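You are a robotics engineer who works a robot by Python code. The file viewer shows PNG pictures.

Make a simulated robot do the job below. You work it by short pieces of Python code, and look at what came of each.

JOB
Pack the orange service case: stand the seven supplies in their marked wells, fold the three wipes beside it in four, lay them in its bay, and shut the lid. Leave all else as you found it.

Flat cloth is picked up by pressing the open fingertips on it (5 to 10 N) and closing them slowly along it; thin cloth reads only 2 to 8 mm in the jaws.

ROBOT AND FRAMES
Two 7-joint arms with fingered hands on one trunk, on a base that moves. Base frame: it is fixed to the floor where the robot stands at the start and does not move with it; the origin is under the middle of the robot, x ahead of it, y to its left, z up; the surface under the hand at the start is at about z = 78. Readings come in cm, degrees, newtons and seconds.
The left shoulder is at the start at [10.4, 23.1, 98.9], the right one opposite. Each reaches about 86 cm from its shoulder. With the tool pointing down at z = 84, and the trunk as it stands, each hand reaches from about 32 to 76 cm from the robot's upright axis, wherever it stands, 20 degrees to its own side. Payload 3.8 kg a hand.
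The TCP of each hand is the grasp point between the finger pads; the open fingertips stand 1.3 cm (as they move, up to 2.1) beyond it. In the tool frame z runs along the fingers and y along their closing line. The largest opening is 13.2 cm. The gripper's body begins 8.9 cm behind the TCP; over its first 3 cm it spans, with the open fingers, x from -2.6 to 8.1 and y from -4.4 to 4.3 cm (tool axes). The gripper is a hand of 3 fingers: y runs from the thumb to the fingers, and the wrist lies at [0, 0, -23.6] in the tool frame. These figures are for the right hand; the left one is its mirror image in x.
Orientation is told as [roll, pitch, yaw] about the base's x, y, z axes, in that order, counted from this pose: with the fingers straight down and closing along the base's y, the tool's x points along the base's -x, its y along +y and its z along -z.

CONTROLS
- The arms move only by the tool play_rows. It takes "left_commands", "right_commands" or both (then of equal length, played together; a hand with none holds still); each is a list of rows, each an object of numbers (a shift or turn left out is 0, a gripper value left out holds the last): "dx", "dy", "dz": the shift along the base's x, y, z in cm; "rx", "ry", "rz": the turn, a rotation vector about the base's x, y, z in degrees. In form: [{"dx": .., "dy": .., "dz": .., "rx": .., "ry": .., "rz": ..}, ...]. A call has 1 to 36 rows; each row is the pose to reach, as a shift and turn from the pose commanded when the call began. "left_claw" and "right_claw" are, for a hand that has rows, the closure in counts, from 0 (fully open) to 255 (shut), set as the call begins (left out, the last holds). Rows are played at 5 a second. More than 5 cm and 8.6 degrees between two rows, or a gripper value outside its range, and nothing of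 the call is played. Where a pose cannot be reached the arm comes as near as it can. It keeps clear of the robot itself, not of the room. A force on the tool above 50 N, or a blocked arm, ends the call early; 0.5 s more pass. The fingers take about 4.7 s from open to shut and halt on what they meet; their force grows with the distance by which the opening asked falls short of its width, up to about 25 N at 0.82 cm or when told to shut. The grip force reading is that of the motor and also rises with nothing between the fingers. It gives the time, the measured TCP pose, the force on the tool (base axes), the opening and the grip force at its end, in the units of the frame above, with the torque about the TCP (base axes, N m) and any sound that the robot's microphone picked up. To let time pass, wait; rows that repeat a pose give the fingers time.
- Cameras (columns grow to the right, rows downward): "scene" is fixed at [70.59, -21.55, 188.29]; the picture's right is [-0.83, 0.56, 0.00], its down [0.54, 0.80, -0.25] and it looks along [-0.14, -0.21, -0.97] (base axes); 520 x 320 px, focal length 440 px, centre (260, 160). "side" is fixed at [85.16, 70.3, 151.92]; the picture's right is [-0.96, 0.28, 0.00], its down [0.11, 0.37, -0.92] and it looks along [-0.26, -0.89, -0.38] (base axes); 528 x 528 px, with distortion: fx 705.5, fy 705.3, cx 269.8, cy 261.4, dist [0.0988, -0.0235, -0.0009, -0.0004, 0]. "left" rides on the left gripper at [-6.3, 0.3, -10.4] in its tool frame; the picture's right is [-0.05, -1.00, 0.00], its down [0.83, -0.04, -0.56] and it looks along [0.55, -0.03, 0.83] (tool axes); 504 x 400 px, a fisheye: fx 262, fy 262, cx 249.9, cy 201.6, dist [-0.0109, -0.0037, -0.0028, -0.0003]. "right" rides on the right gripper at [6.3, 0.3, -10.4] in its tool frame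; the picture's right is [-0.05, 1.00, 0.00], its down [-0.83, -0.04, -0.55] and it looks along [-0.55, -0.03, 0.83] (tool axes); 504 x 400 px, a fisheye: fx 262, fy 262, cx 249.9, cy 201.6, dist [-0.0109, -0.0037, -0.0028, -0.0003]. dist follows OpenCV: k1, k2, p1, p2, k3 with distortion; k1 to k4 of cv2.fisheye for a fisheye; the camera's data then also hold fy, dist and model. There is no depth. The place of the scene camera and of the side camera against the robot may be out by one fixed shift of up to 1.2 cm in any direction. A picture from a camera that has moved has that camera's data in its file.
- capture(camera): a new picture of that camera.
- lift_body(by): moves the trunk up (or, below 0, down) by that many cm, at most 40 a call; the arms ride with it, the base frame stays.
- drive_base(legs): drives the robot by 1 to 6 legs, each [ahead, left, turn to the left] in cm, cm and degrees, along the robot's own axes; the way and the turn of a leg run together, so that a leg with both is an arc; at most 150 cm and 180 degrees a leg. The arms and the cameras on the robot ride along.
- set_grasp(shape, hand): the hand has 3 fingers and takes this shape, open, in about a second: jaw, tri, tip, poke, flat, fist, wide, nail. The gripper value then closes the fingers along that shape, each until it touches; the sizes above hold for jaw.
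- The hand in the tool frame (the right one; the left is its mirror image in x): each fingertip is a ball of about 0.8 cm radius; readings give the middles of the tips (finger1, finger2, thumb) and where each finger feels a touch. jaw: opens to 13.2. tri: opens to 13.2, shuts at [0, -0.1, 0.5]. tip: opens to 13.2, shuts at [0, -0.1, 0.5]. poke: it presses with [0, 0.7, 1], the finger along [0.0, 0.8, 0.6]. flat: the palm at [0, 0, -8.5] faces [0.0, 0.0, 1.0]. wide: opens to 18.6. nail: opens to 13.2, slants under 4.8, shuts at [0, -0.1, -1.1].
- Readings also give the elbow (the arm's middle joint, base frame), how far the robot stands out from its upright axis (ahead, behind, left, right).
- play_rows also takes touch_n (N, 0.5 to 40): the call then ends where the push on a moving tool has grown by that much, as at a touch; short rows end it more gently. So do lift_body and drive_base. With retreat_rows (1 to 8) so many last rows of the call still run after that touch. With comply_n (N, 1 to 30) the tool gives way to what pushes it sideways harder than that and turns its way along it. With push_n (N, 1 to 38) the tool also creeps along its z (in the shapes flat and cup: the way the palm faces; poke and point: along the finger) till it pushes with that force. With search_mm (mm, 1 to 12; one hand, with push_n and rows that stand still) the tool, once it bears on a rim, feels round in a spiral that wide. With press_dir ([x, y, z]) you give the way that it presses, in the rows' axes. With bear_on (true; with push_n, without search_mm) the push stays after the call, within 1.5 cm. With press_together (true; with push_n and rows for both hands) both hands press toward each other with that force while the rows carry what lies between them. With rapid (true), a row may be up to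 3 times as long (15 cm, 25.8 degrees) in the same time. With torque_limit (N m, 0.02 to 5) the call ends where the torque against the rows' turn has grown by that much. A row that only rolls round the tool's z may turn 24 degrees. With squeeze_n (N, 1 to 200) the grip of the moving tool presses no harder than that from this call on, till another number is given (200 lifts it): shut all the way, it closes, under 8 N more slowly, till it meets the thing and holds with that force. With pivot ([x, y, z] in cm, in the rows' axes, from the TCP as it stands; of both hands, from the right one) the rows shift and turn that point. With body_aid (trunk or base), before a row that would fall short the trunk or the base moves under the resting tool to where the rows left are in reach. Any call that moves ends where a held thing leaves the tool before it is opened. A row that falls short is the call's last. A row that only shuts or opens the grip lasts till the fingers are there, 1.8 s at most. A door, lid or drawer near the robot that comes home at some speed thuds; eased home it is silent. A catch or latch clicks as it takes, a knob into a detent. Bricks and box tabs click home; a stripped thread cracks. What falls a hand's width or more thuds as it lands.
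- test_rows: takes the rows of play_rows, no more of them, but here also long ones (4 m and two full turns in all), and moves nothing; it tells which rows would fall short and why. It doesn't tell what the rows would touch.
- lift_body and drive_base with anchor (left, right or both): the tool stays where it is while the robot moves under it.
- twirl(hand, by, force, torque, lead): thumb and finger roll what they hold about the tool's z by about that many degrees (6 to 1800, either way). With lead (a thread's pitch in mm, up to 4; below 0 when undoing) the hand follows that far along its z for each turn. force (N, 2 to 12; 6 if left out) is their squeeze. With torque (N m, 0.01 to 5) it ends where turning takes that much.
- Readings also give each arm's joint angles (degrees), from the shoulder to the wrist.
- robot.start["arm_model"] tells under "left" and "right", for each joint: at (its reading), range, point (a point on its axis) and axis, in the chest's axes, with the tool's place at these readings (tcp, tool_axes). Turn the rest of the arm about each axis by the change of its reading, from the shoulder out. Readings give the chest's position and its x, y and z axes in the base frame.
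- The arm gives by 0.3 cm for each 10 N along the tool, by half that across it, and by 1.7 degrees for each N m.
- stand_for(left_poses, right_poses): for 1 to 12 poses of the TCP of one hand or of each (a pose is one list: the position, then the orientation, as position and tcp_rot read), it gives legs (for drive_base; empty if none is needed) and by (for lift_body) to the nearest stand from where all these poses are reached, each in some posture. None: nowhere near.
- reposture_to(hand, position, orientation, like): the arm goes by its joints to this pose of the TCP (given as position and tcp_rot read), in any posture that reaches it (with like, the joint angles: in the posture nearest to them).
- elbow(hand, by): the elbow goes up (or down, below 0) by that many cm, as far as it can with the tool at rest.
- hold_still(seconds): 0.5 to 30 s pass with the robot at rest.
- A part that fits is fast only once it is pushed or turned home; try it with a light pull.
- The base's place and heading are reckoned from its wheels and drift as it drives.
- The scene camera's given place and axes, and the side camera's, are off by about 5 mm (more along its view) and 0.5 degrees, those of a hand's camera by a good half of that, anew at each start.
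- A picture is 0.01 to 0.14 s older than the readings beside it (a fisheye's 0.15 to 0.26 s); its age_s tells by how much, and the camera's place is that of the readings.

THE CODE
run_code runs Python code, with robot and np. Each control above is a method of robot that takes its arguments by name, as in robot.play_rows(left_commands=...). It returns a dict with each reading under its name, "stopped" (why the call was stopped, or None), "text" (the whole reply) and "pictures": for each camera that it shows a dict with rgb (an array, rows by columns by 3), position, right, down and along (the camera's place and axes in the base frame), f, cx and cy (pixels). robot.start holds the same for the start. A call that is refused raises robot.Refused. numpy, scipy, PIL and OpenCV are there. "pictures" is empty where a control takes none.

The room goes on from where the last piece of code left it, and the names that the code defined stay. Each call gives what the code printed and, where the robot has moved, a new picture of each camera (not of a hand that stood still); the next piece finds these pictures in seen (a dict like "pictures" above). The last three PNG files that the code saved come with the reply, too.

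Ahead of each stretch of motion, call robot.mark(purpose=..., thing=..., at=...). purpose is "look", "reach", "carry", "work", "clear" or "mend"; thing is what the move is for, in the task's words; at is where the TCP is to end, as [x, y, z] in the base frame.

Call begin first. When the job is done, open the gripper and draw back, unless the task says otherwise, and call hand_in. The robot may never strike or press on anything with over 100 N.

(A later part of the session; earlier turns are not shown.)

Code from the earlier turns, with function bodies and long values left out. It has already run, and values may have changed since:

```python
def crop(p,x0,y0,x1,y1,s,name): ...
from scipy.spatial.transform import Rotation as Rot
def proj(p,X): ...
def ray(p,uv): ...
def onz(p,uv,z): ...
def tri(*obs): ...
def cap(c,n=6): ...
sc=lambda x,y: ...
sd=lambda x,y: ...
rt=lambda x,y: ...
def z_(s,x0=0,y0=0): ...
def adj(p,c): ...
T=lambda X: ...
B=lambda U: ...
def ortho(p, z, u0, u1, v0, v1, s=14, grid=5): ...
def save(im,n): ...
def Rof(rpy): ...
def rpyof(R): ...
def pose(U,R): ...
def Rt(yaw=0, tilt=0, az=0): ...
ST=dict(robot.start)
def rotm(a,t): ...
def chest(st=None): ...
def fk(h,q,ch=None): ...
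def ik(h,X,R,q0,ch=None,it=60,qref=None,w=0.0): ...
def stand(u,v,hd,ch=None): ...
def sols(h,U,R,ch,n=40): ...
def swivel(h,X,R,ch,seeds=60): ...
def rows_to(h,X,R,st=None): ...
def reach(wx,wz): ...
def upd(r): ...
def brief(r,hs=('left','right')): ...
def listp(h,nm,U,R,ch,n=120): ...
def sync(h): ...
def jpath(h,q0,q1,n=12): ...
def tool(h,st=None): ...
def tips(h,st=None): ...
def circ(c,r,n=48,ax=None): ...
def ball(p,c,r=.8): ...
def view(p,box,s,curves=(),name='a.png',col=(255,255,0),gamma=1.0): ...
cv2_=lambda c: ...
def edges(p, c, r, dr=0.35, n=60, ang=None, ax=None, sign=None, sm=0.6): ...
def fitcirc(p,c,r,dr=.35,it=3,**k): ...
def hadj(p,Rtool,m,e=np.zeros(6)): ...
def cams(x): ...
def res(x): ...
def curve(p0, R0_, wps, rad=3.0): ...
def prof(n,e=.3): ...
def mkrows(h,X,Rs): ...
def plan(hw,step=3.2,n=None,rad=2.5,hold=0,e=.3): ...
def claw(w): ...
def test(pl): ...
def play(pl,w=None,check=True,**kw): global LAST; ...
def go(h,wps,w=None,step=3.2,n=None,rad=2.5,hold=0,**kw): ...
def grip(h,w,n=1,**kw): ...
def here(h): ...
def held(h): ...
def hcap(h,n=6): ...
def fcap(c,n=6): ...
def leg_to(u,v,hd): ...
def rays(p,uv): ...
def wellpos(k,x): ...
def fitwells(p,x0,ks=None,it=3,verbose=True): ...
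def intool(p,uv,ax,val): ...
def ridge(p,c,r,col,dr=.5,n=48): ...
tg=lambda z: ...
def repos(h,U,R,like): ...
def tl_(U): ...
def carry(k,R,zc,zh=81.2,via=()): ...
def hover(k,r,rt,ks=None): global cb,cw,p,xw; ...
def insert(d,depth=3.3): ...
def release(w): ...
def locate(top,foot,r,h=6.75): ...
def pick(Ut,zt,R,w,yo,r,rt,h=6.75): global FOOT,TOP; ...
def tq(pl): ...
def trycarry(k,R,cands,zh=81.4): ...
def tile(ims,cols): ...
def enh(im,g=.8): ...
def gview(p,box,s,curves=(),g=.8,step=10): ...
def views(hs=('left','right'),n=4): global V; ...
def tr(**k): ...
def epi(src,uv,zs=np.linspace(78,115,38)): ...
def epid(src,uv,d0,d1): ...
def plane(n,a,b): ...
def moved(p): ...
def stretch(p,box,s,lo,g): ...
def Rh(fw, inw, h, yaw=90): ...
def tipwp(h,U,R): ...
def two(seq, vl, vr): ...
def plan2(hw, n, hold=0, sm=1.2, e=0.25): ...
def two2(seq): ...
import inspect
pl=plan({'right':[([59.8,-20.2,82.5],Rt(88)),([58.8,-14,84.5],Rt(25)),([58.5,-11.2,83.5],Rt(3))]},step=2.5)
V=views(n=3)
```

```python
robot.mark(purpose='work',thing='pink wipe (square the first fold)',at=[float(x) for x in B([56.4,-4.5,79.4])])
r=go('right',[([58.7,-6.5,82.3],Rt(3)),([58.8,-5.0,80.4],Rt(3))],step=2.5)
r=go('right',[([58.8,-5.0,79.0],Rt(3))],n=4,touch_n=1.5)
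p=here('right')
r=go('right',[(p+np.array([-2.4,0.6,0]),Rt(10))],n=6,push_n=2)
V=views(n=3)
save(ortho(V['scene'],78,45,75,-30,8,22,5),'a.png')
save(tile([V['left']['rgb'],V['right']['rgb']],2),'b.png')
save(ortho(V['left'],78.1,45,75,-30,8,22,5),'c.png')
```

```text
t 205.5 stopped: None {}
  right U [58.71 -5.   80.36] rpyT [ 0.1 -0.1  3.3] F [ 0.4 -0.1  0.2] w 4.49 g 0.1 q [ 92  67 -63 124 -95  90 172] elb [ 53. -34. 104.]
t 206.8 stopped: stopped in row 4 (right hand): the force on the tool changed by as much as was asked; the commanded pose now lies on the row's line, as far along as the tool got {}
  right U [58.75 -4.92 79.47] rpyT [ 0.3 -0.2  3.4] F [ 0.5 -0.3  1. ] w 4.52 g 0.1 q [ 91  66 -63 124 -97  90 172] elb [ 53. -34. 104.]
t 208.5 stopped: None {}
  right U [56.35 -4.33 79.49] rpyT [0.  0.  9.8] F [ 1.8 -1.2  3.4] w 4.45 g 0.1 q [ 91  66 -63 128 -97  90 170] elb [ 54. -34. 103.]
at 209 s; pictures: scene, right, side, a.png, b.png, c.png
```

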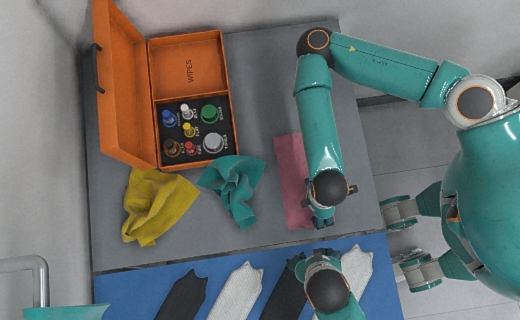

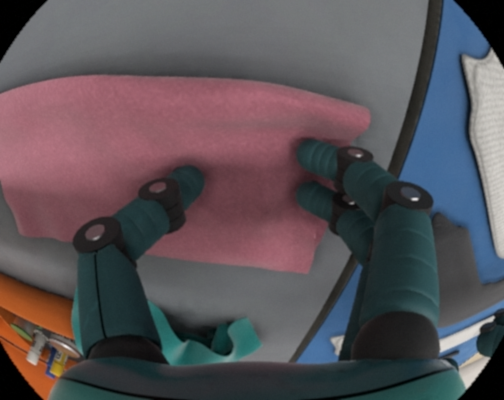

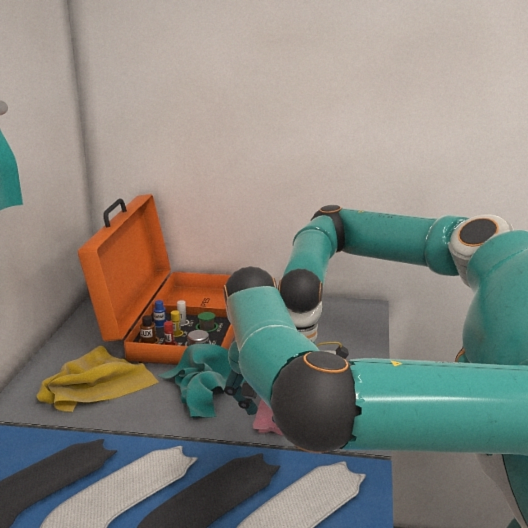

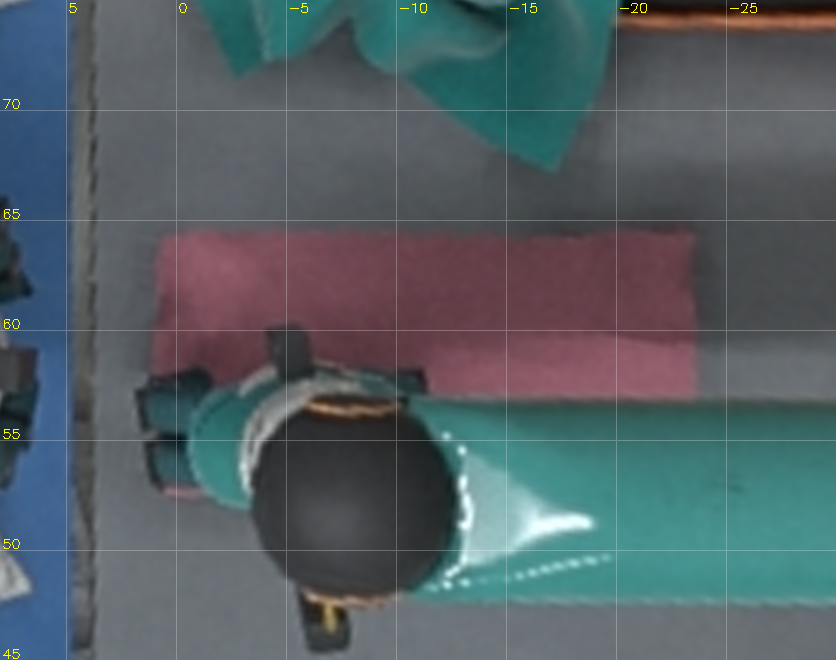

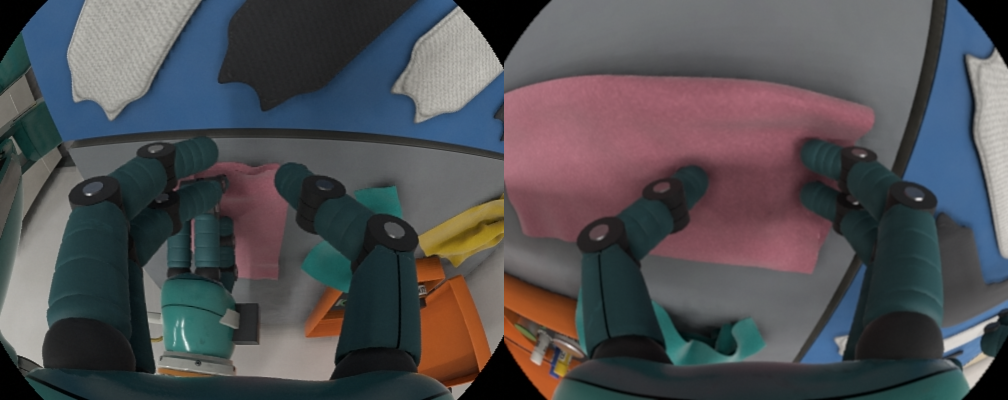

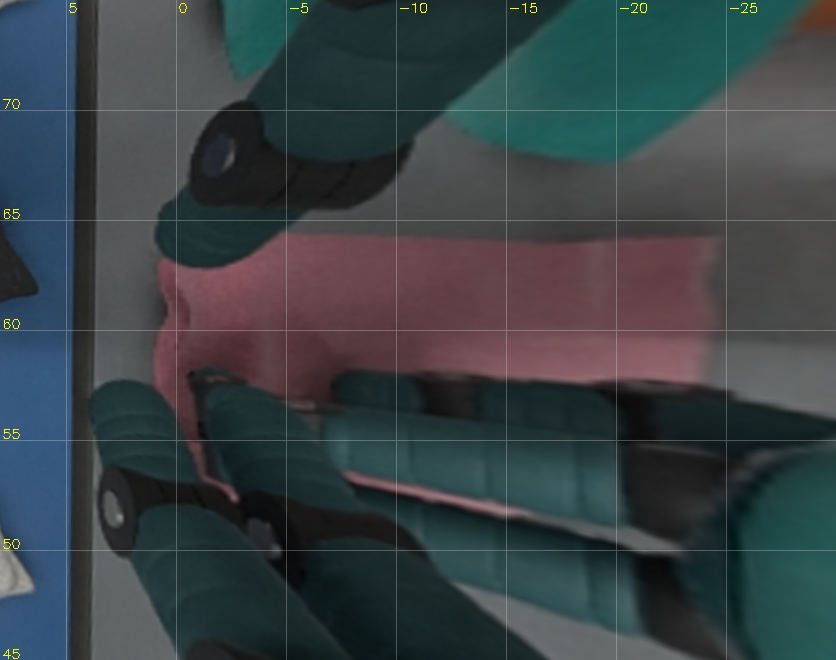

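```python
robot.mark(purpose='reach',thing='pink wipe',at=[float(x) for x in B([58.4,-11.3,79.3])])
r=go('right',[([56.4,-4.5,81.3],Rt(9)),([58.0,-10.2,81.6],Rt(3)),([58.4,-11.3,80.2],Rt(2))],step=2.2,rad=1.2)
r=go('right',[([58.4,-11.3,78.6],Rt(2))],n=4,touch_n=5)
robot.mark(purpose='work',thing='pink wipe (second fold)',at=[float(x) for x in B([58.4,-11.3,79.3])])
r=grip('right',0,n=12,push_n=8,squeeze_n=12)
V=views(n=3)
save(ortho(V['scene'],78,45,75,-30,8,22,5),'a.png')
save(tile([V['left']['rgb'],V['right']['rgb']],2),'b.png')
save(ortho(V['right'],78.1,45,75,-30,8,22,5),'c.png')
```

```text
t 210.1 stopped: None {}
  right U [ 58.38 -11.37  80.14] rpyT [-0.1  0.3  2.3] F [ 0.5 -0.2  0.2] w 4.58 g 0.0 q [ 86  78 -60 128 -94  87 165] elb [ 49. -40. 106.]
t 211.4 stopped: stopped in row 4 (right hand): the force on the tool changed by as much as was asked; the commanded pose now lies on the row's line, as far along as the tool got {}
  right U [ 58.37 -11.36  79.47] rpyT [0.  0.2 1.8] F [ 0.4 -0.2  1.8] w 4.51 g 0.1 q [ 85  78 -60 128 -95  86 166] elb [ 49. -40. 105.]
t 216.0 stopped: None {}
  right U [ 58.45 -11.3   79.46] rpyT [-0.1  0.1  1.8] F [0.1 0.7 6.2] w 0.0 g 11.7 q [ 85  78 -60 128 -95  86 166] elb [ 49. -40. 105.]
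at 216 s; pictures: scene, right, side, a.png, b.png, c.png
```

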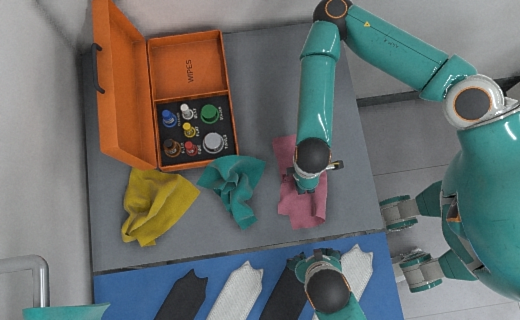

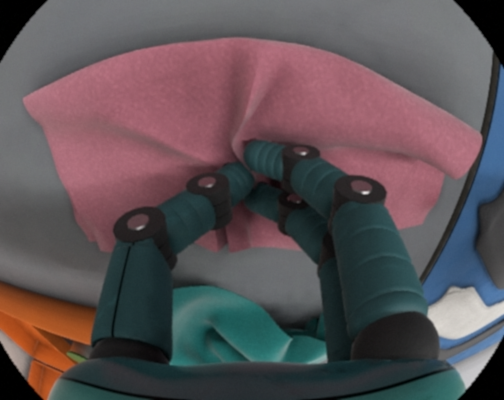

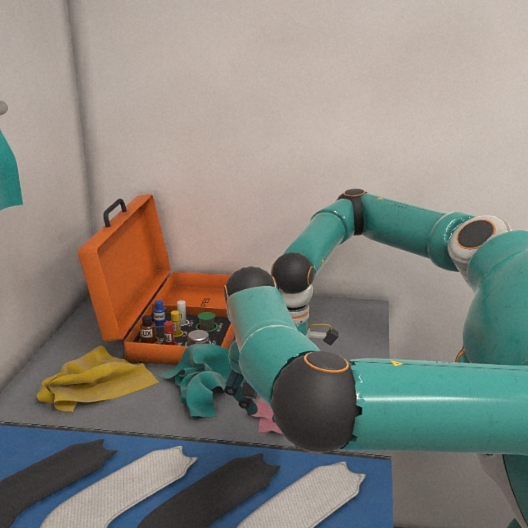

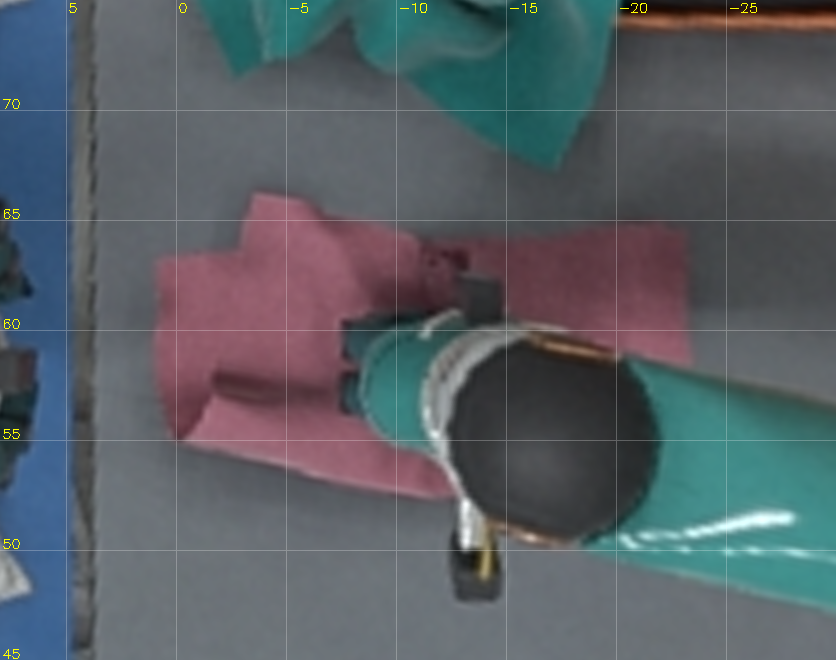

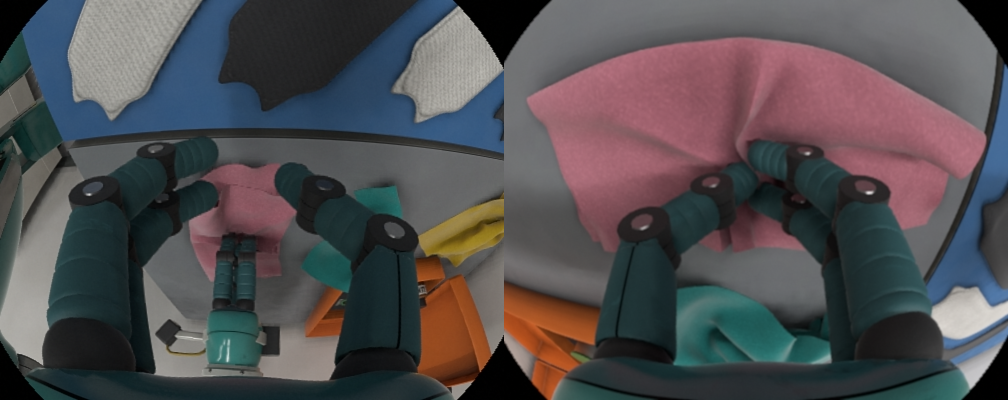

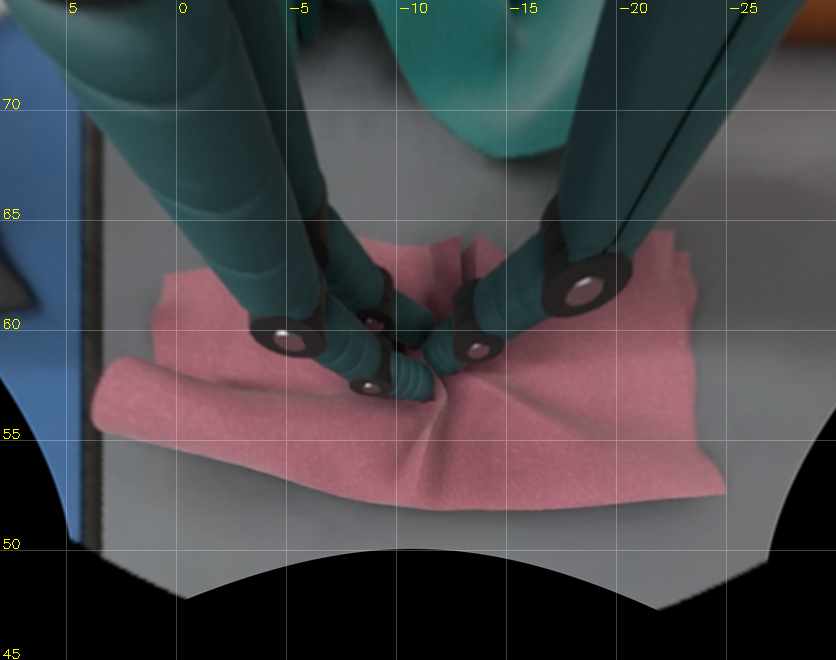

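```python
robot.mark(purpose='mend',thing='pink wipe (spread the top layer again)',at=[float(x) for x in B([58.4,-11.3,79.4])])
r=grip('right',5.0,n=10,push_n=4,squeeze_n=200)
V=views(n=3)
save(ortho(V['scene'],78,45,75,-30,8,22,5),'a.png')
save(tile([V['left']['rgb'],V['right']['rgb']],2),'b.png')
save(ortho(V['right'],78.1,45,75,-30,8,22,5),'c.png')
print(np.array([T(x) for x in tips('right')]).round(2))
print({k:v for k,v in r.items() if 'touch' in k or 'finger' in k})
```

```text
t 219.1 stopped: None {}
  right U [ 58.45 -11.31  79.46] rpyT [0.1 0.2 1.8] F [ 0.5 -0.4  2.6] w 5.35 g 0.1 q [ 85  78 -60 128 -95  86 166] elb [ 49. -40. 105.]
[[ 57.11  -7.69  78.87]
 [ 59.52  -7.72  78.94]
 [ 58.56 -14.82  79.11]]
{'left_fingertips': [[-1.19, 2.1, 0.51], [1.24, 2.15, 0.5], [-0.02, -2.23, 0.39]], 'right_fingertips': [[1.23, 3.65, 0.6], [-1.18, 3.55, 0.52], [0.0, -3.52, 0.34]]}
at 219 s; pictures: scene, right, side, a.png, b.png, c.png
```

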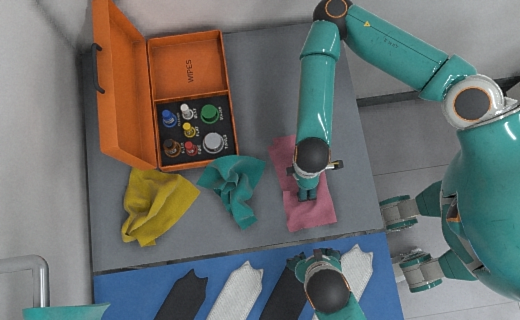

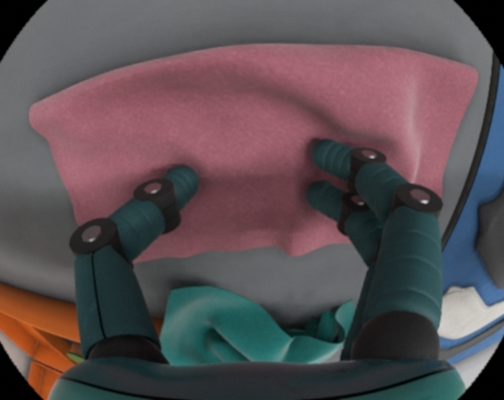

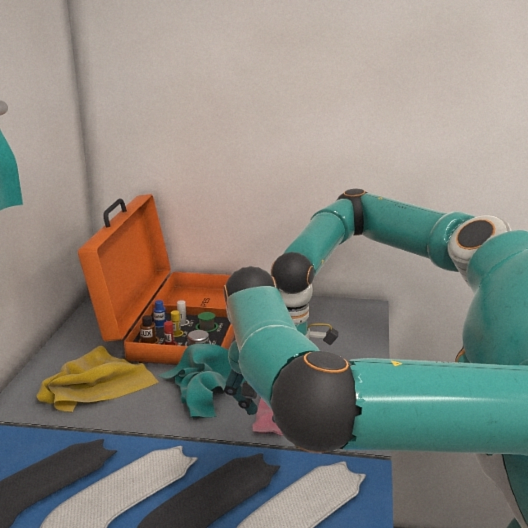

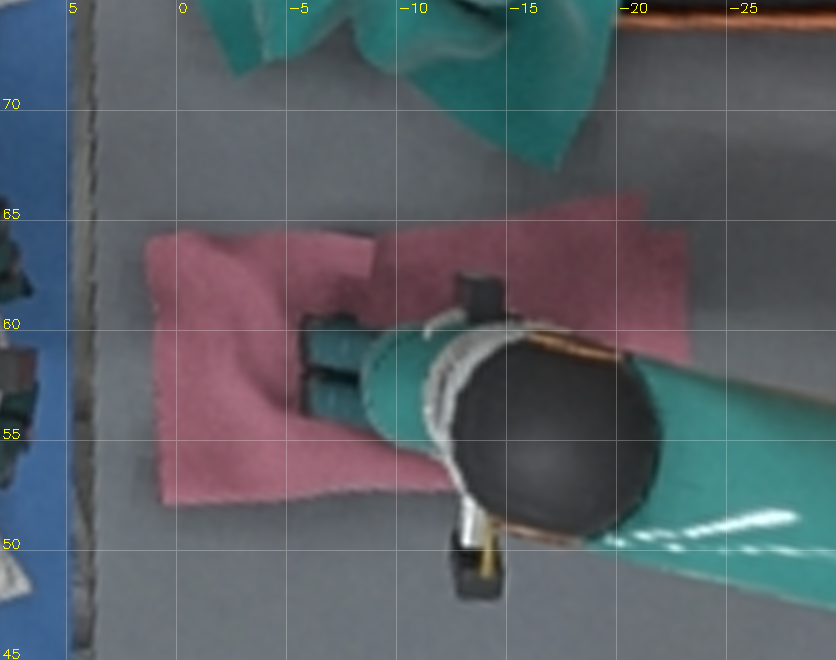

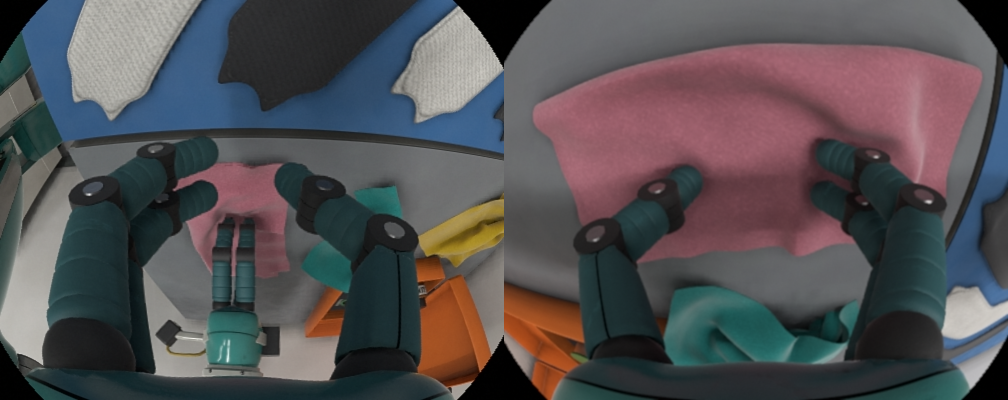

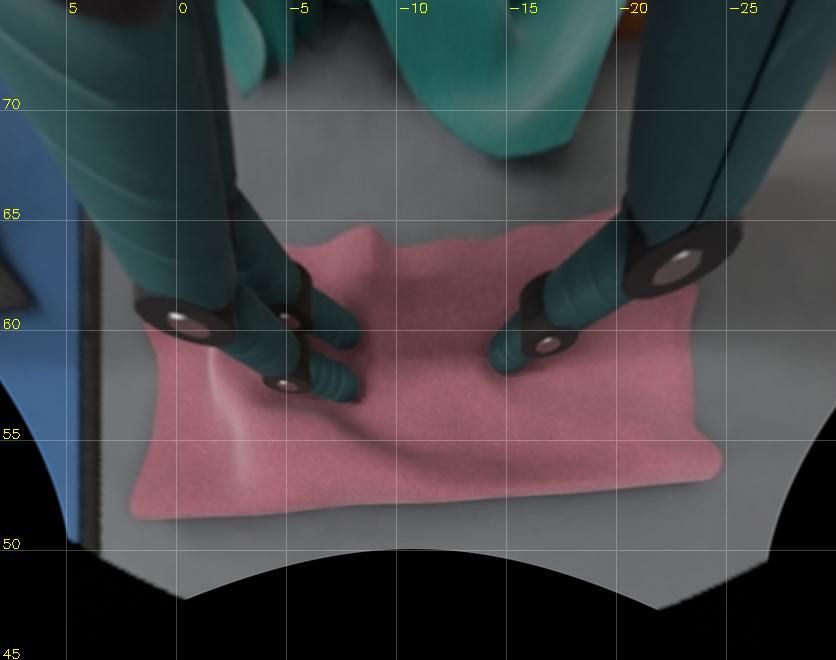

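```python
robot.mark(purpose='reach',thing='pink wipe (right end, both layers)',at=[float(x) for x in B([58.8,-21.2,79.3])])
pl=plan({'right':[([58.4,-11.5,82.3],Rt(2)),([58.5,-14,84],Rt(50)),([58.6,-18,84],Rt(130)),([58.8,-21.2,82.8],Rt(182))]},step=2.5,rad=1.5)
print(len(pl['right'][0]),tq(pl))
r=play(pl,{'right':4.8})
V=views(n=3)
save(ortho(V['scene'],78,45,75,-30,8,22,5),'a.png')
save(tile([V['left']['rgb'],V['right']['rgb']],2),'b.png')
save(ortho(V['right'],78.0,45,75,-30,8,22,5),'c.png')
print(np.array([T(x) for x in tips('right')]).round(2))
```

```text
36 False
right hand would fall short: row 36 (row 36: joint 3, 7 at its end (1 is at the shoulder); short by 0.2 cm and 151.0 degrees; another posture of the arm reaches the last pose; with body_aid the robot looks for a place from which the rows are in reach)
right fingertips at the last pose, as now bent (base frame): [[44.0, -47.9, 82.1], [41.8, -46.9, 82.2], [45.6, -40.8, 82.3]]
Traceback (most recent call last):
  File "code94", line 4, in <module>
    r=play(pl,{'right':4.8})
  File "code19", line 30, in play
    if check and not test(pl): raise RuntimeError('not played')
                               ^^^^^^^^^^^^^^^^^^^^^^^^^^^^^^^^
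RuntimeError: not played
at 219 s; pictures: scene, side
```

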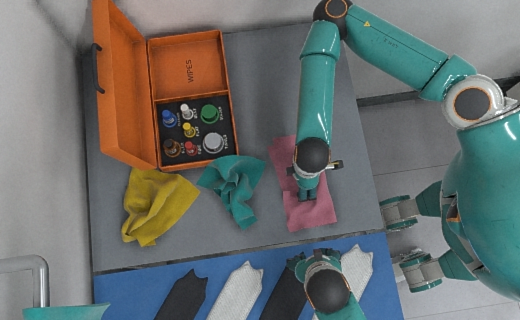

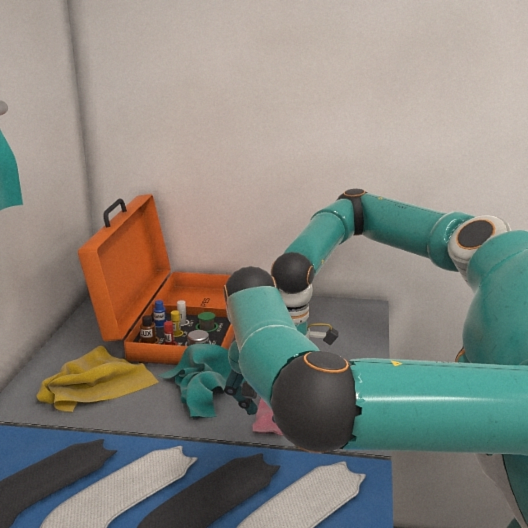

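```python
pl=plan({'right':[([58.4,-11.5,82.3],Rt(2)),([58.5,-14,84],Rt(50)),([58.6,-18,84],Rt(125)),([58.8,-21.0,83.0],Rt(172))]},n=27,rad=1.5)
rv=(pl['right'][1][1:]*pl['right'][1][:-1].inv()).magnitude();print(np.degrees(rv).round(1))
print(test(pl))
q=np.array(ST['right_joints'] if 'right_joints' in ST else [85,78,-60,128,-95,86,166.]);q[6]=-15
for U,R in [([58.8,-21,79.4],Rt(182)),([58.6,-16,87],Rt(182,10,-90)),([58.5,-10,89],Rt(182,20,-90)),([58.4,-4,85],Rt(182,28,-90)),([58.4,-1,81],Rt(182,30,-90))]:
    q,e=ik('right',B(U),R,q);print(np.round(q),round(e,2))
```

```text
[0.1 2.3 4.4 5.7 7.  7.5 8.8 8.4 8.4 8.4 8.8 8.4 8.4 8.4 8.8 8.4 8.4 8.4 8.8 7.5 7.  5.7 4.4 4.  2.6 1.3]
True
[ 77.  96. -58. 127. -91.  77. -31.] 0.0
[ 92.  82. -55. 128. -87. 102. -16.] 0.0
[124.  68. -87. 122. -80. 100.  -5.] 0.0
[122.  50. -91. 112. -81. 102.   3.] 0.0
[120.  41. -94. 106. -84. 101.   5.] 0.0
at 219 s; pictures: scene, side
```

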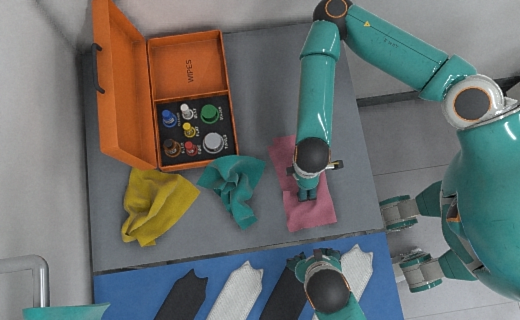

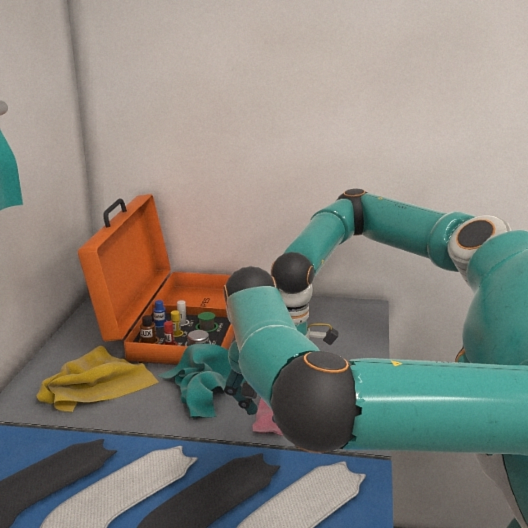

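```python
robot.mark(purpose='reach',thing='pink wipe (right end, both layers)',at=[float(x) for x in B([58.8,-21.2,79.3])])
pl=plan({'right':[([58.4,-11.5,82.3],Rt(2)),([58.5,-14,84],Rt(50)),([58.6,-18,84],Rt(125)),([58.8,-21.0,83.0],Rt(172))]},n=28,rad=1.5,e=.25)
r=play(pl,{'right':4.8})
V=views(n=3)
save(ortho(V['scene'],78,45,75,-30,8,22,5),'a.png')
save(tile([V['left']['rgb'],V['right']['rgb']],2),'b.png')
save(ortho(V['right'],78.0,45,75,-30,8,22,5),'c.png')
print(np.array([T(x) for x in tips('right')]).round(2))
```

```text
t 225.1 stopped: None {}
  right U [ 58.8  -21.06  82.9 ] rpyT [ -0.6  -0.1 172.3] F [ 0.4 -0.3  0.1] w 4.87 g 0.0 q [ 79  98 -54 128 -85  80 -23] elb [ 41. -45. 111.]
[[ 59.55 -24.45  82.43]
 [ 57.22 -24.04  82.34]
 [ 59.29 -17.91  82.65]]
at 225 s; pictures: scene, right, side, a.png, b.png, c.png
```

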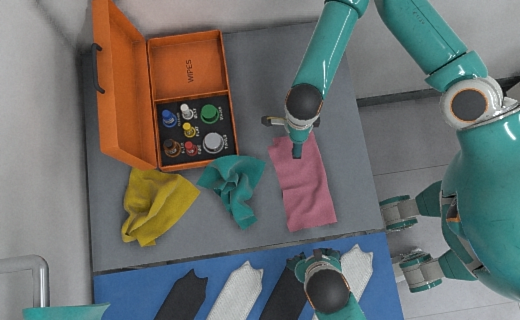

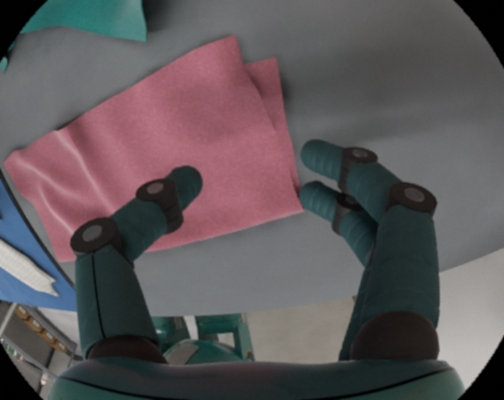

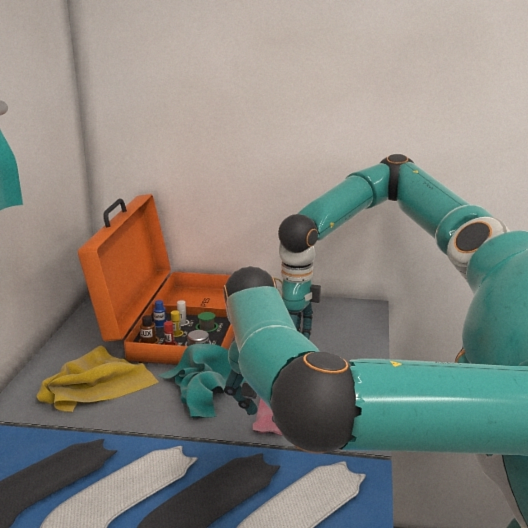

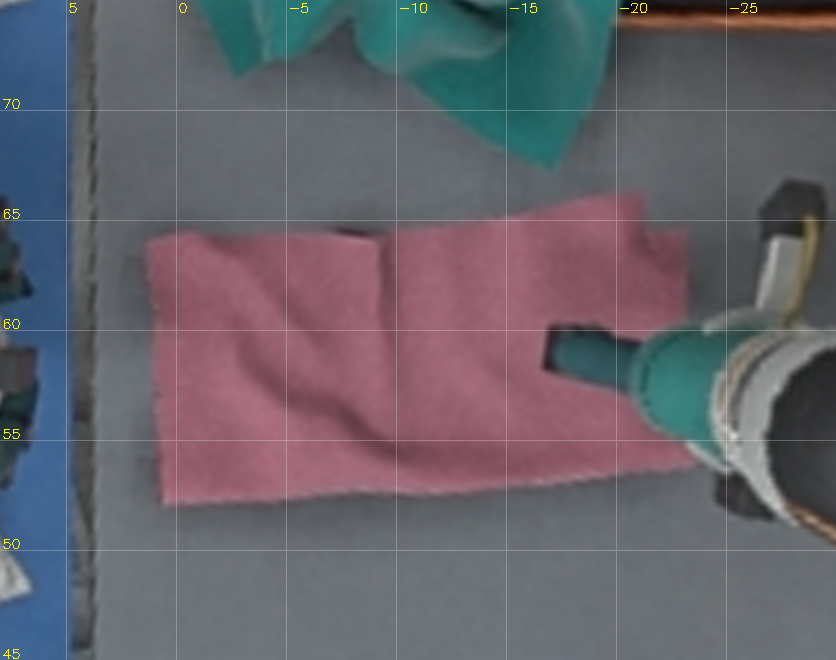

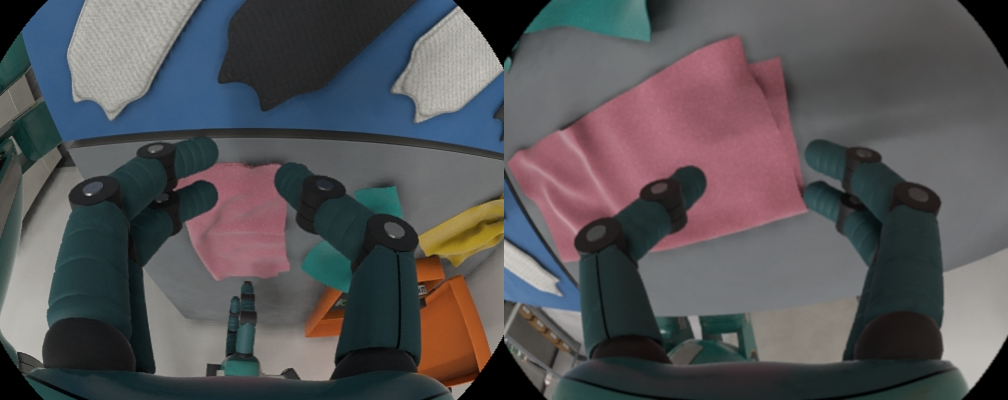

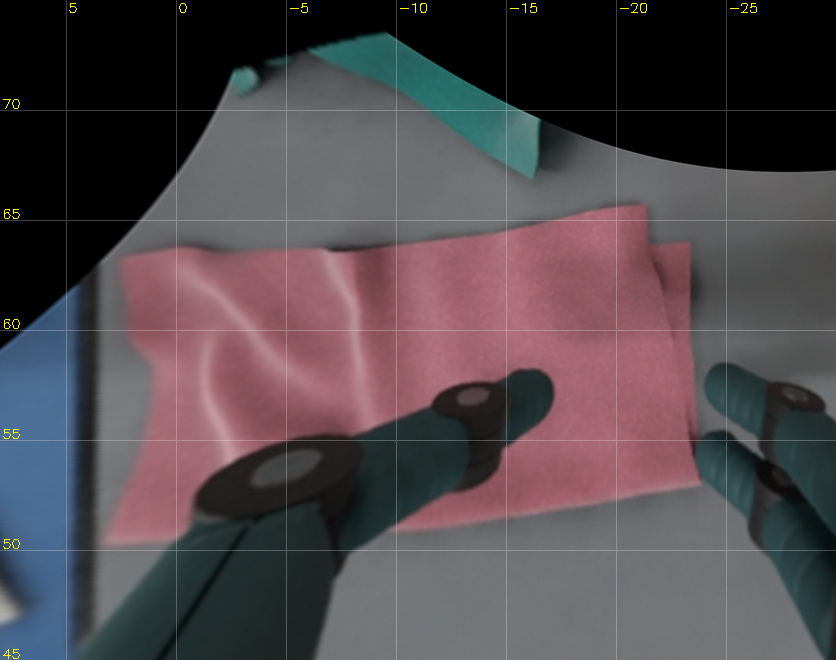

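```python
R=Rt(182,1.5,-90)
r=go('right',[([59.2,-21.25,80.2],R)],n=4)
r=go('right',[([59.2,-21.25,78.8],R)],n=4,touch_n=3)
p=here('right');print(p,np.array([T(x) for x in tips('right')]).round(2))
z0=T(np.array(ST['right_position']))[2]
robot.mark(purpose='reach',thing='pink wipe (pinch both layers)',at=[float(x) for x in B([59.2,-20.2,z0])])
X=np.array([B([59.2,-21.25+1.1*s,z0-.17]) for s in np.r_[np.linspace(0,1,9),1,1,1]])
r=play({'right':(X,Rot.from_matrix([R]*len(X)))},{'right':0},check=False,squeeze_n=12)
V=views(n=3)
save(ortho(V['scene'],78,45,75,-30,8,22,5),'a.png')
save(gview(V['right'],(40,20,400,300),2.6,(),0.8,20),'b.png')
save(gview(V['left'],(170,150,330,330),5,(),0.8,20),'c.png')
print(np.array([T(x) for x in tips('right')]).round(2))
```

```text
t 226.4 stopped: None {}
  right U [ 59.15 -21.3   80.09] rpyT [   1.2   -0.3 -177.8] F [ 0.3 -0.2  0.3] w 4.87 g 0.1 q [ 77  95 -56 126 -90  79 -32] elb [ 42. -45. 110.]
t 227.7 stopped: stopped in row 4 (right hand): the force on the tool changed by as much as was asked; the commanded pose now lies on the row's line, as far along as the tool got {}
  right U [ 59.12 -21.26  79.4 ] rpyT [   1.    -0.2 -177.8] F [ 0.3 -0.9  2.3] w 4.82 g 0.0 q [ 76  95 -56 126 -91  79 -31] elb [ 42. -45. 109.]
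[ 59.12 -21.26  79.4 ] [[ 60.45 -24.47  79.02]
 [ 58.07 -24.48  78.93]
 [ 59.   -17.98  79.  ]]
t 230.5 stopped: None {}
  right U [ 59.27 -20.12  79.35] rpyT [   1.5    0.1 -177.7] F [ 0.2 -0.1  3. ] w 0.23 g 12.0 q [ 77  92 -56 127 -92  80 -29] elb [ 43. -44. 109.]
[[ 60.46 -20.19  78.83]
 [ 58.05 -20.21  78.85]
 [ 59.23 -18.52  78.99]]
at 231 s; pictures: scene, right, side, a.png, b.png, c.png
```

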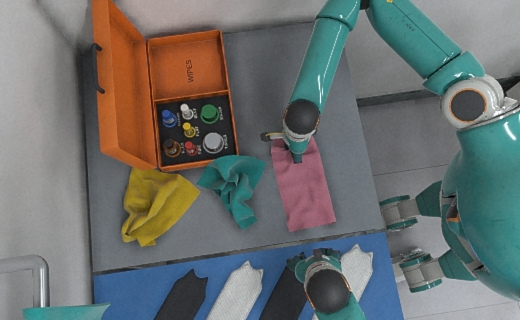

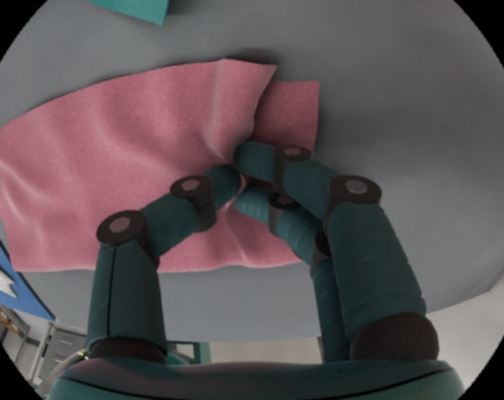

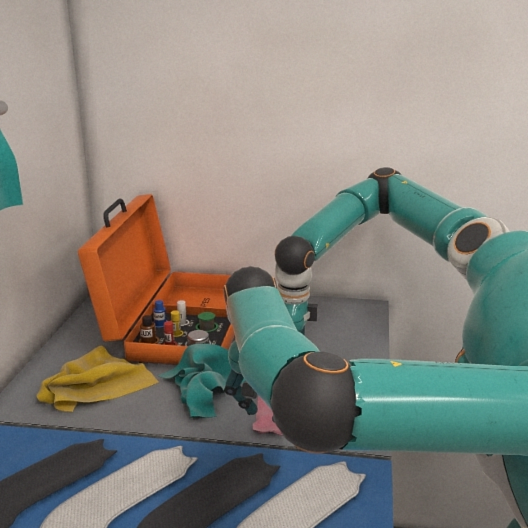

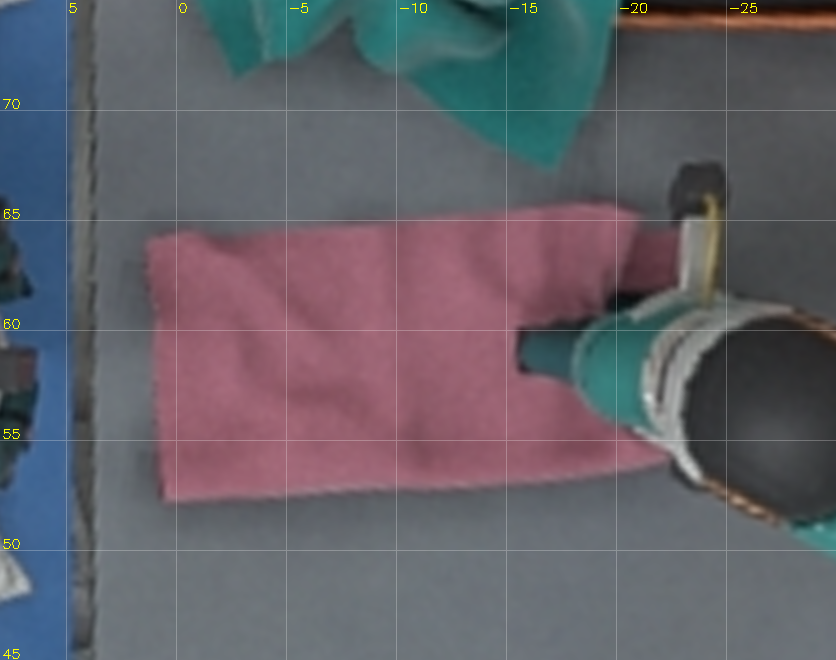

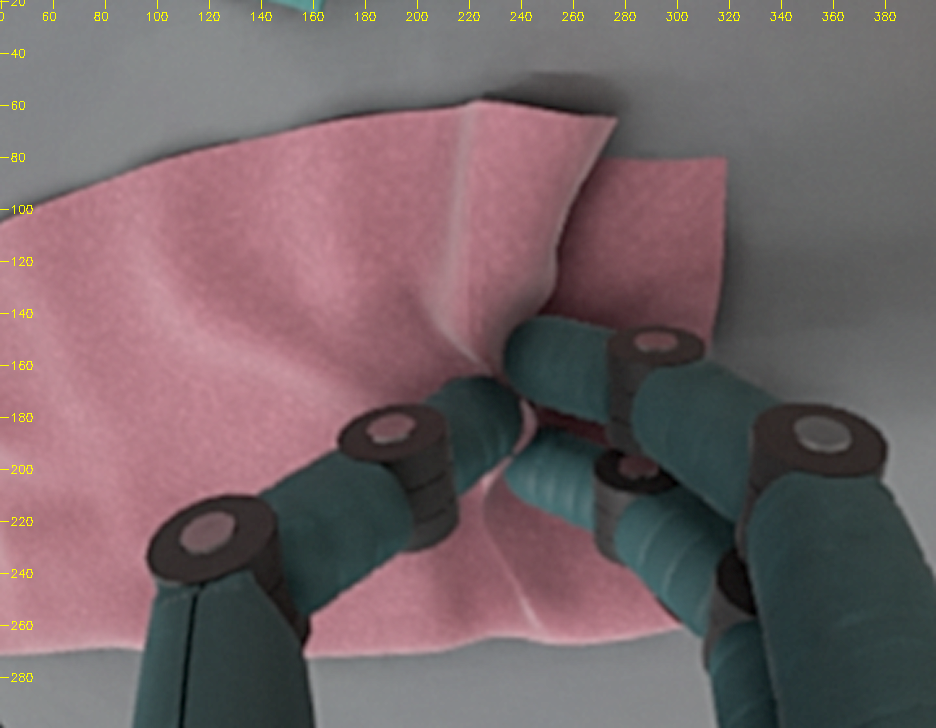

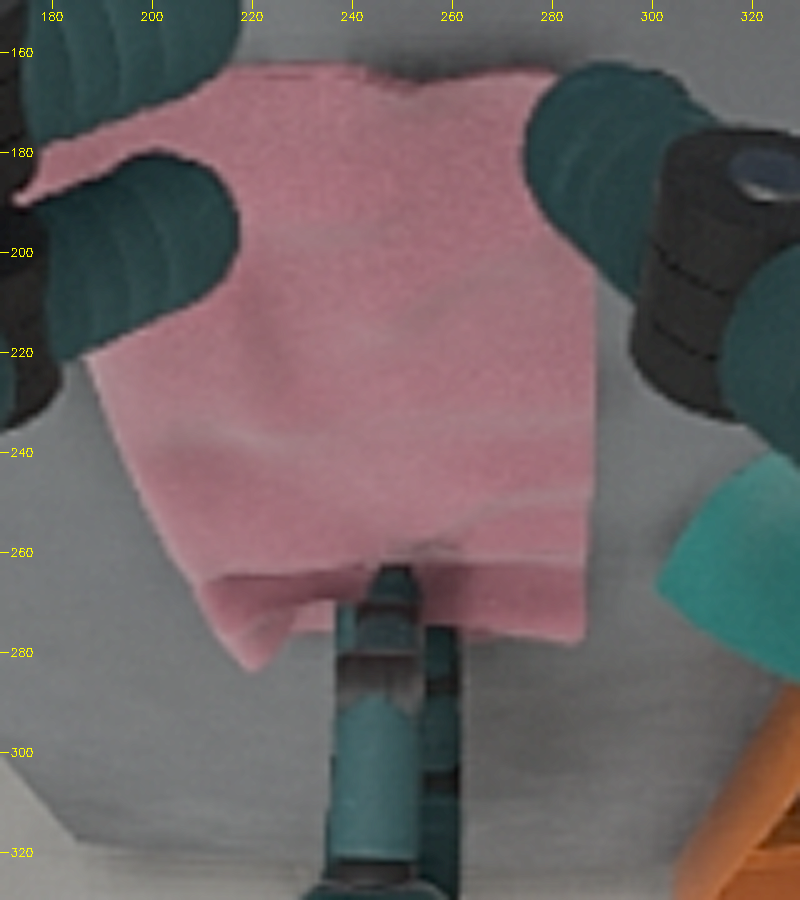

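```python
print(LAST['text'][:1500])
robot.mark(purpose='mend',thing='pink wipe (take the bottom layer too)',at=[float(x) for x in B([59.2,-20.7,79.3])])
R1=Rt(182,1.0,90)
X=np.array([B([59.25,-20.15-.55*s,79.35+.1*min(1,2*s)]) for s in np.r_[np.linspace(0.15,1,6),1]])
r=play({'right':(X,Rot.from_matrix([R]*len(X)))},{'right':2.8},check=False,squeeze_n=200)
r=go('right',[([59.25,-20.7,79.3],R1)],n=2,hold=3,push_n=6,bear_on=True)
print(r['text'][:1500])
V=views(n=3)
save(gview(V['right'],(40,20,400,300),2.6,(),0.8,20),'b.png')
print(np.array([T(x) for x in tips('right')]).round(2))
```

```text
time: 230.5
left_position: [58.61, -18.47, 87.93]
left_tcp_rot: [1.3, 15.1, 60.3]
left_ft_force: [-0.3, 0.3, 0.2]
left_mean force: [-0.21, 0.28, 0.09]
left_wrist_torque: [-0.05, -0.05, 0.03]
left_width: 2.54
left_grip_force: 0.0
left_shape: tri
left_fingertips: [[-1.19, 2.1, 0.51], [1.24, 2.15, 0.5], [-0.02, -2.23, 0.39]]
left_joint angles: [120.9, 45.6, -80.7, 100.0, -74.3, 72.0, 66.6]
left_elbow: [63.29, 16.41, 112.7]
right_position: [45.21, -43.28, 79.35]
right_tcp_rot: [1.5, 0.1, 157.3]
right_ft_force: [0.1, -0.2, 3.0]
right_mean force: [-0.31, -0.09, 4.93]
right_wrist_torque: [0.11, 0.02, 0.01]
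right_width: 0.23
right_grip_force: 12.0
right_shape: tri
right_fingertips: [[1.19, 0.11, 0.53], [-1.22, 0.03, 0.5], [0.03, -1.61, 0.32]]
right_joint angles: [76.7, 92.4, -56.0, 126.8, -92.5, 80.4, -29.0]
right_elbow: [20.59, -58.4, 108.61]
right joints allow a turn about the tool's z of: [200.0, -140.0]
trunk travel left (down, up): [-36.9, 11.3]
robot x, y, heading: [15.53, -1.18, -17.6]
stands out: [53.0, 28.0, 37.0, 60.0]
chest position: [19.87, -2.39, 106.78]
chest axes: [[0.8467, -0.2671, -0.4601], [0.3008, 0.9537, -0.0001], [0.4388, -0.1383, 0.8879]]
stops so far: 1
t 232.3 stopped: None {}
  right U [ 59.29 -20.67  79.43] rpyT [   1.5    0.2 -177.8] F [0.9 0.2 2.2] w 2.93 g 0.1 q [ 76  93 -56 127 -92  80 -30] elb [ 43. -45. 109.]
t 233.8 stopped: None {}
  right U [ 59.3  -20.73  79.32] rpyT [  -0.7    0.1 -178.1] F [0.9 0.1 6. ] w 2.89 g 0.0 q [ 75  95 -56 126 -91  77 -32] elb [ 42. -45. 109.]
time: 233.8
left_position: [58.61, -18.47, 87.93]
left_tcp_rot: [1.3, 15.1, 60.3]
left_ft_force: [-0.1, 0.2, 0.2]
left_mean force: [-0.17, 0.24, 0.06]
left_wrist_torque: [-0.04, -0.01, 0.02]
left_width: 2.54
left_grip_force: 0.1
left_shape: tri
left_fingertips: [[-1.19, 2.1, 0.51], [1.24, 2.15, 0.5], [-0.02, -2.23, 0.39]]
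left_joint angles: [120.9, 45.6, -80.8, 100.0, -74.3, 71.9, 66.6]
left_elbow: [63.29, 16.41, 112.7]
right_position: [44.98, -43.85, 79.32]
right_tcp_rot: [-0.7, 0.1, 156.9]
right_ft_force: [0.9, -0.3, 6.0]
right_mean force: [0.95, 0.19, 5.88]
right_still pressing with: 6
right_wrist_torque: [0.06, 0.08, 0.01]
right_width: 2.89
right_grip_force: 0.0
right_shape: tri
right_fingertips: [[1.18, 2.18, 0.47], [-1.29, 2.09, 0.47], [0.01, -2.33, 0.4]]
right_joint angles: [75.1, 94.8, -55.5, 126.2, -90.6, 76.9, -31.7]
right_elbow: [19.4, -58.49, 109.4]
right joints allow a turn about the tool's z of: [200.0, -140.0]
trunk travel left (down, up): [-36.9, 11.3]
robot x, y, heading: [15.53, -1.18, -17.6]
stands out: [53.0, 28.0, 37.0, 61.0]
chest position: [19.87, -2.39, 106.78]
chest axes: [[0.8467, -0.2672, -0.4601], [0.3008, 0.9537, -0.0002], [0.4388, -0.1382, 0.8879]]
stops so far: 1
[[ 60.55 -22.87  78.83]
 [ 58.08 -22.86  78.82]
 [ 59.23 -18.4   78.95]]
at 234 s; pictures: scene, right, side, b.png
```

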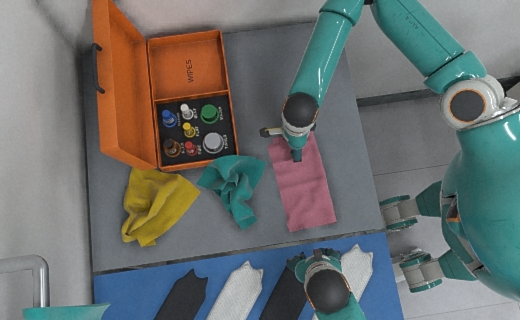

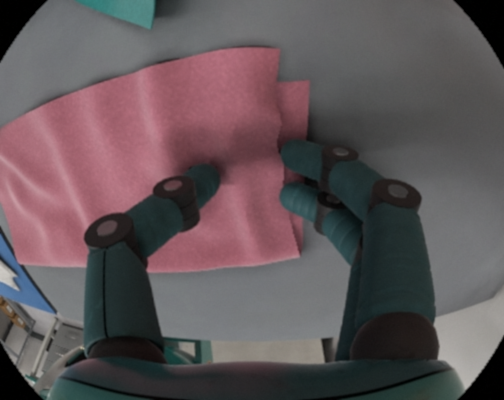

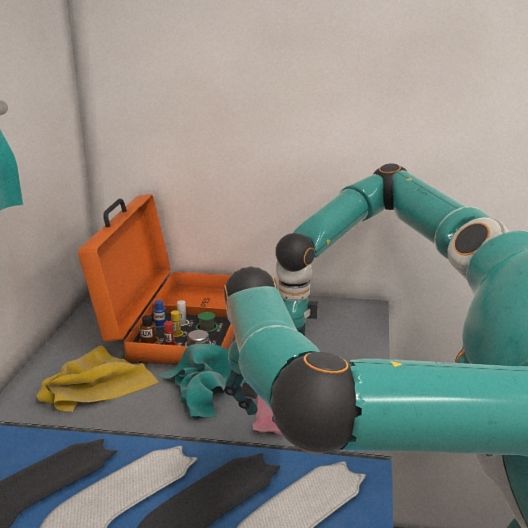

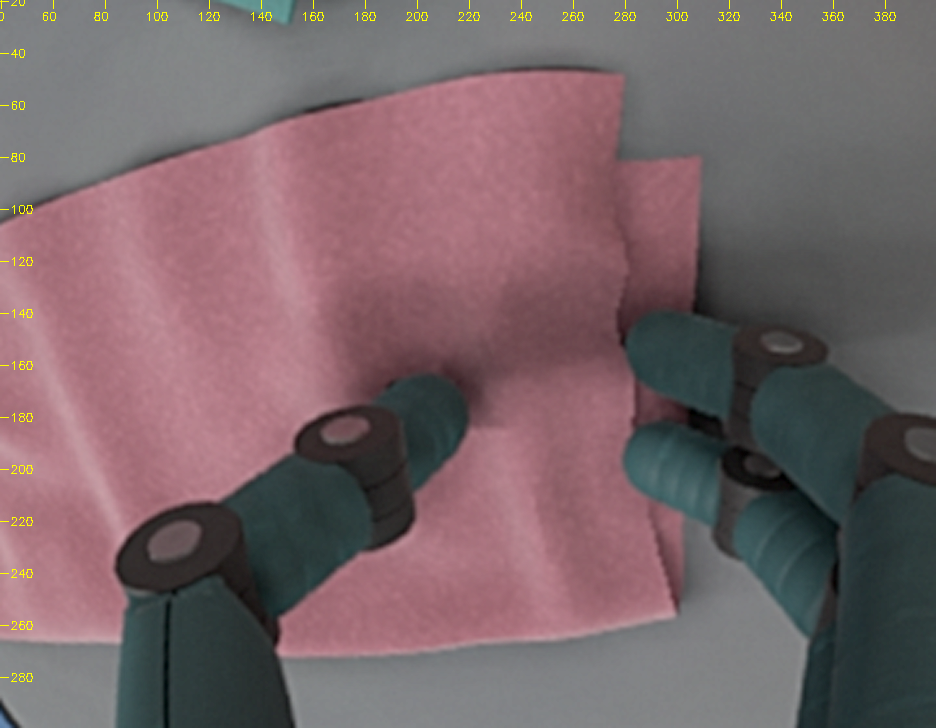

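```python
R2=Rt(182,1.8,90)
X=np.array([B([59.3,-20.73+1.2*s,79.32]) for s in np.r_[np.linspace(0.1,1,6),1,1]])
r=play({'right':(X,Rot.from_matrix([R2]*len(X)))},{'right':0},check=False,squeeze_n=12,push_n=7)
V=views(n=3)
save(ortho(V['scene'],78,45,75,-30,8,22,5),'a.png')
save(gview(V['right'],(40,20,400,300),2.6,(),0.8,20),'b.png')
save(gview(V['left'],(170,150,330,330),5,(),0.8,20),'c.png')
print(np.array([T(x) for x in tips('right')]).round(2),r['right_wrist_torque'])
```

```text
t 235.9 stopped: None {}
  right U [ 59.29 -19.68  79.4 ] rpyT [  -1.3    0.3 -178.2] F [-0.9 -3.   7.4] w 0.36 g 12.3 q [ 76  93 -55 127 -91  77 -30] elb [ 43. -45. 109.]
[[ 60.57 -20.27  78.88]
 [ 58.24 -22.28  78.9 ]
 [ 59.29 -19.4   79.  ]] [-0.03, 0.05, -0.04]
at 236 s; pictures: scene, right, side, a.png, b.png, c.png
```

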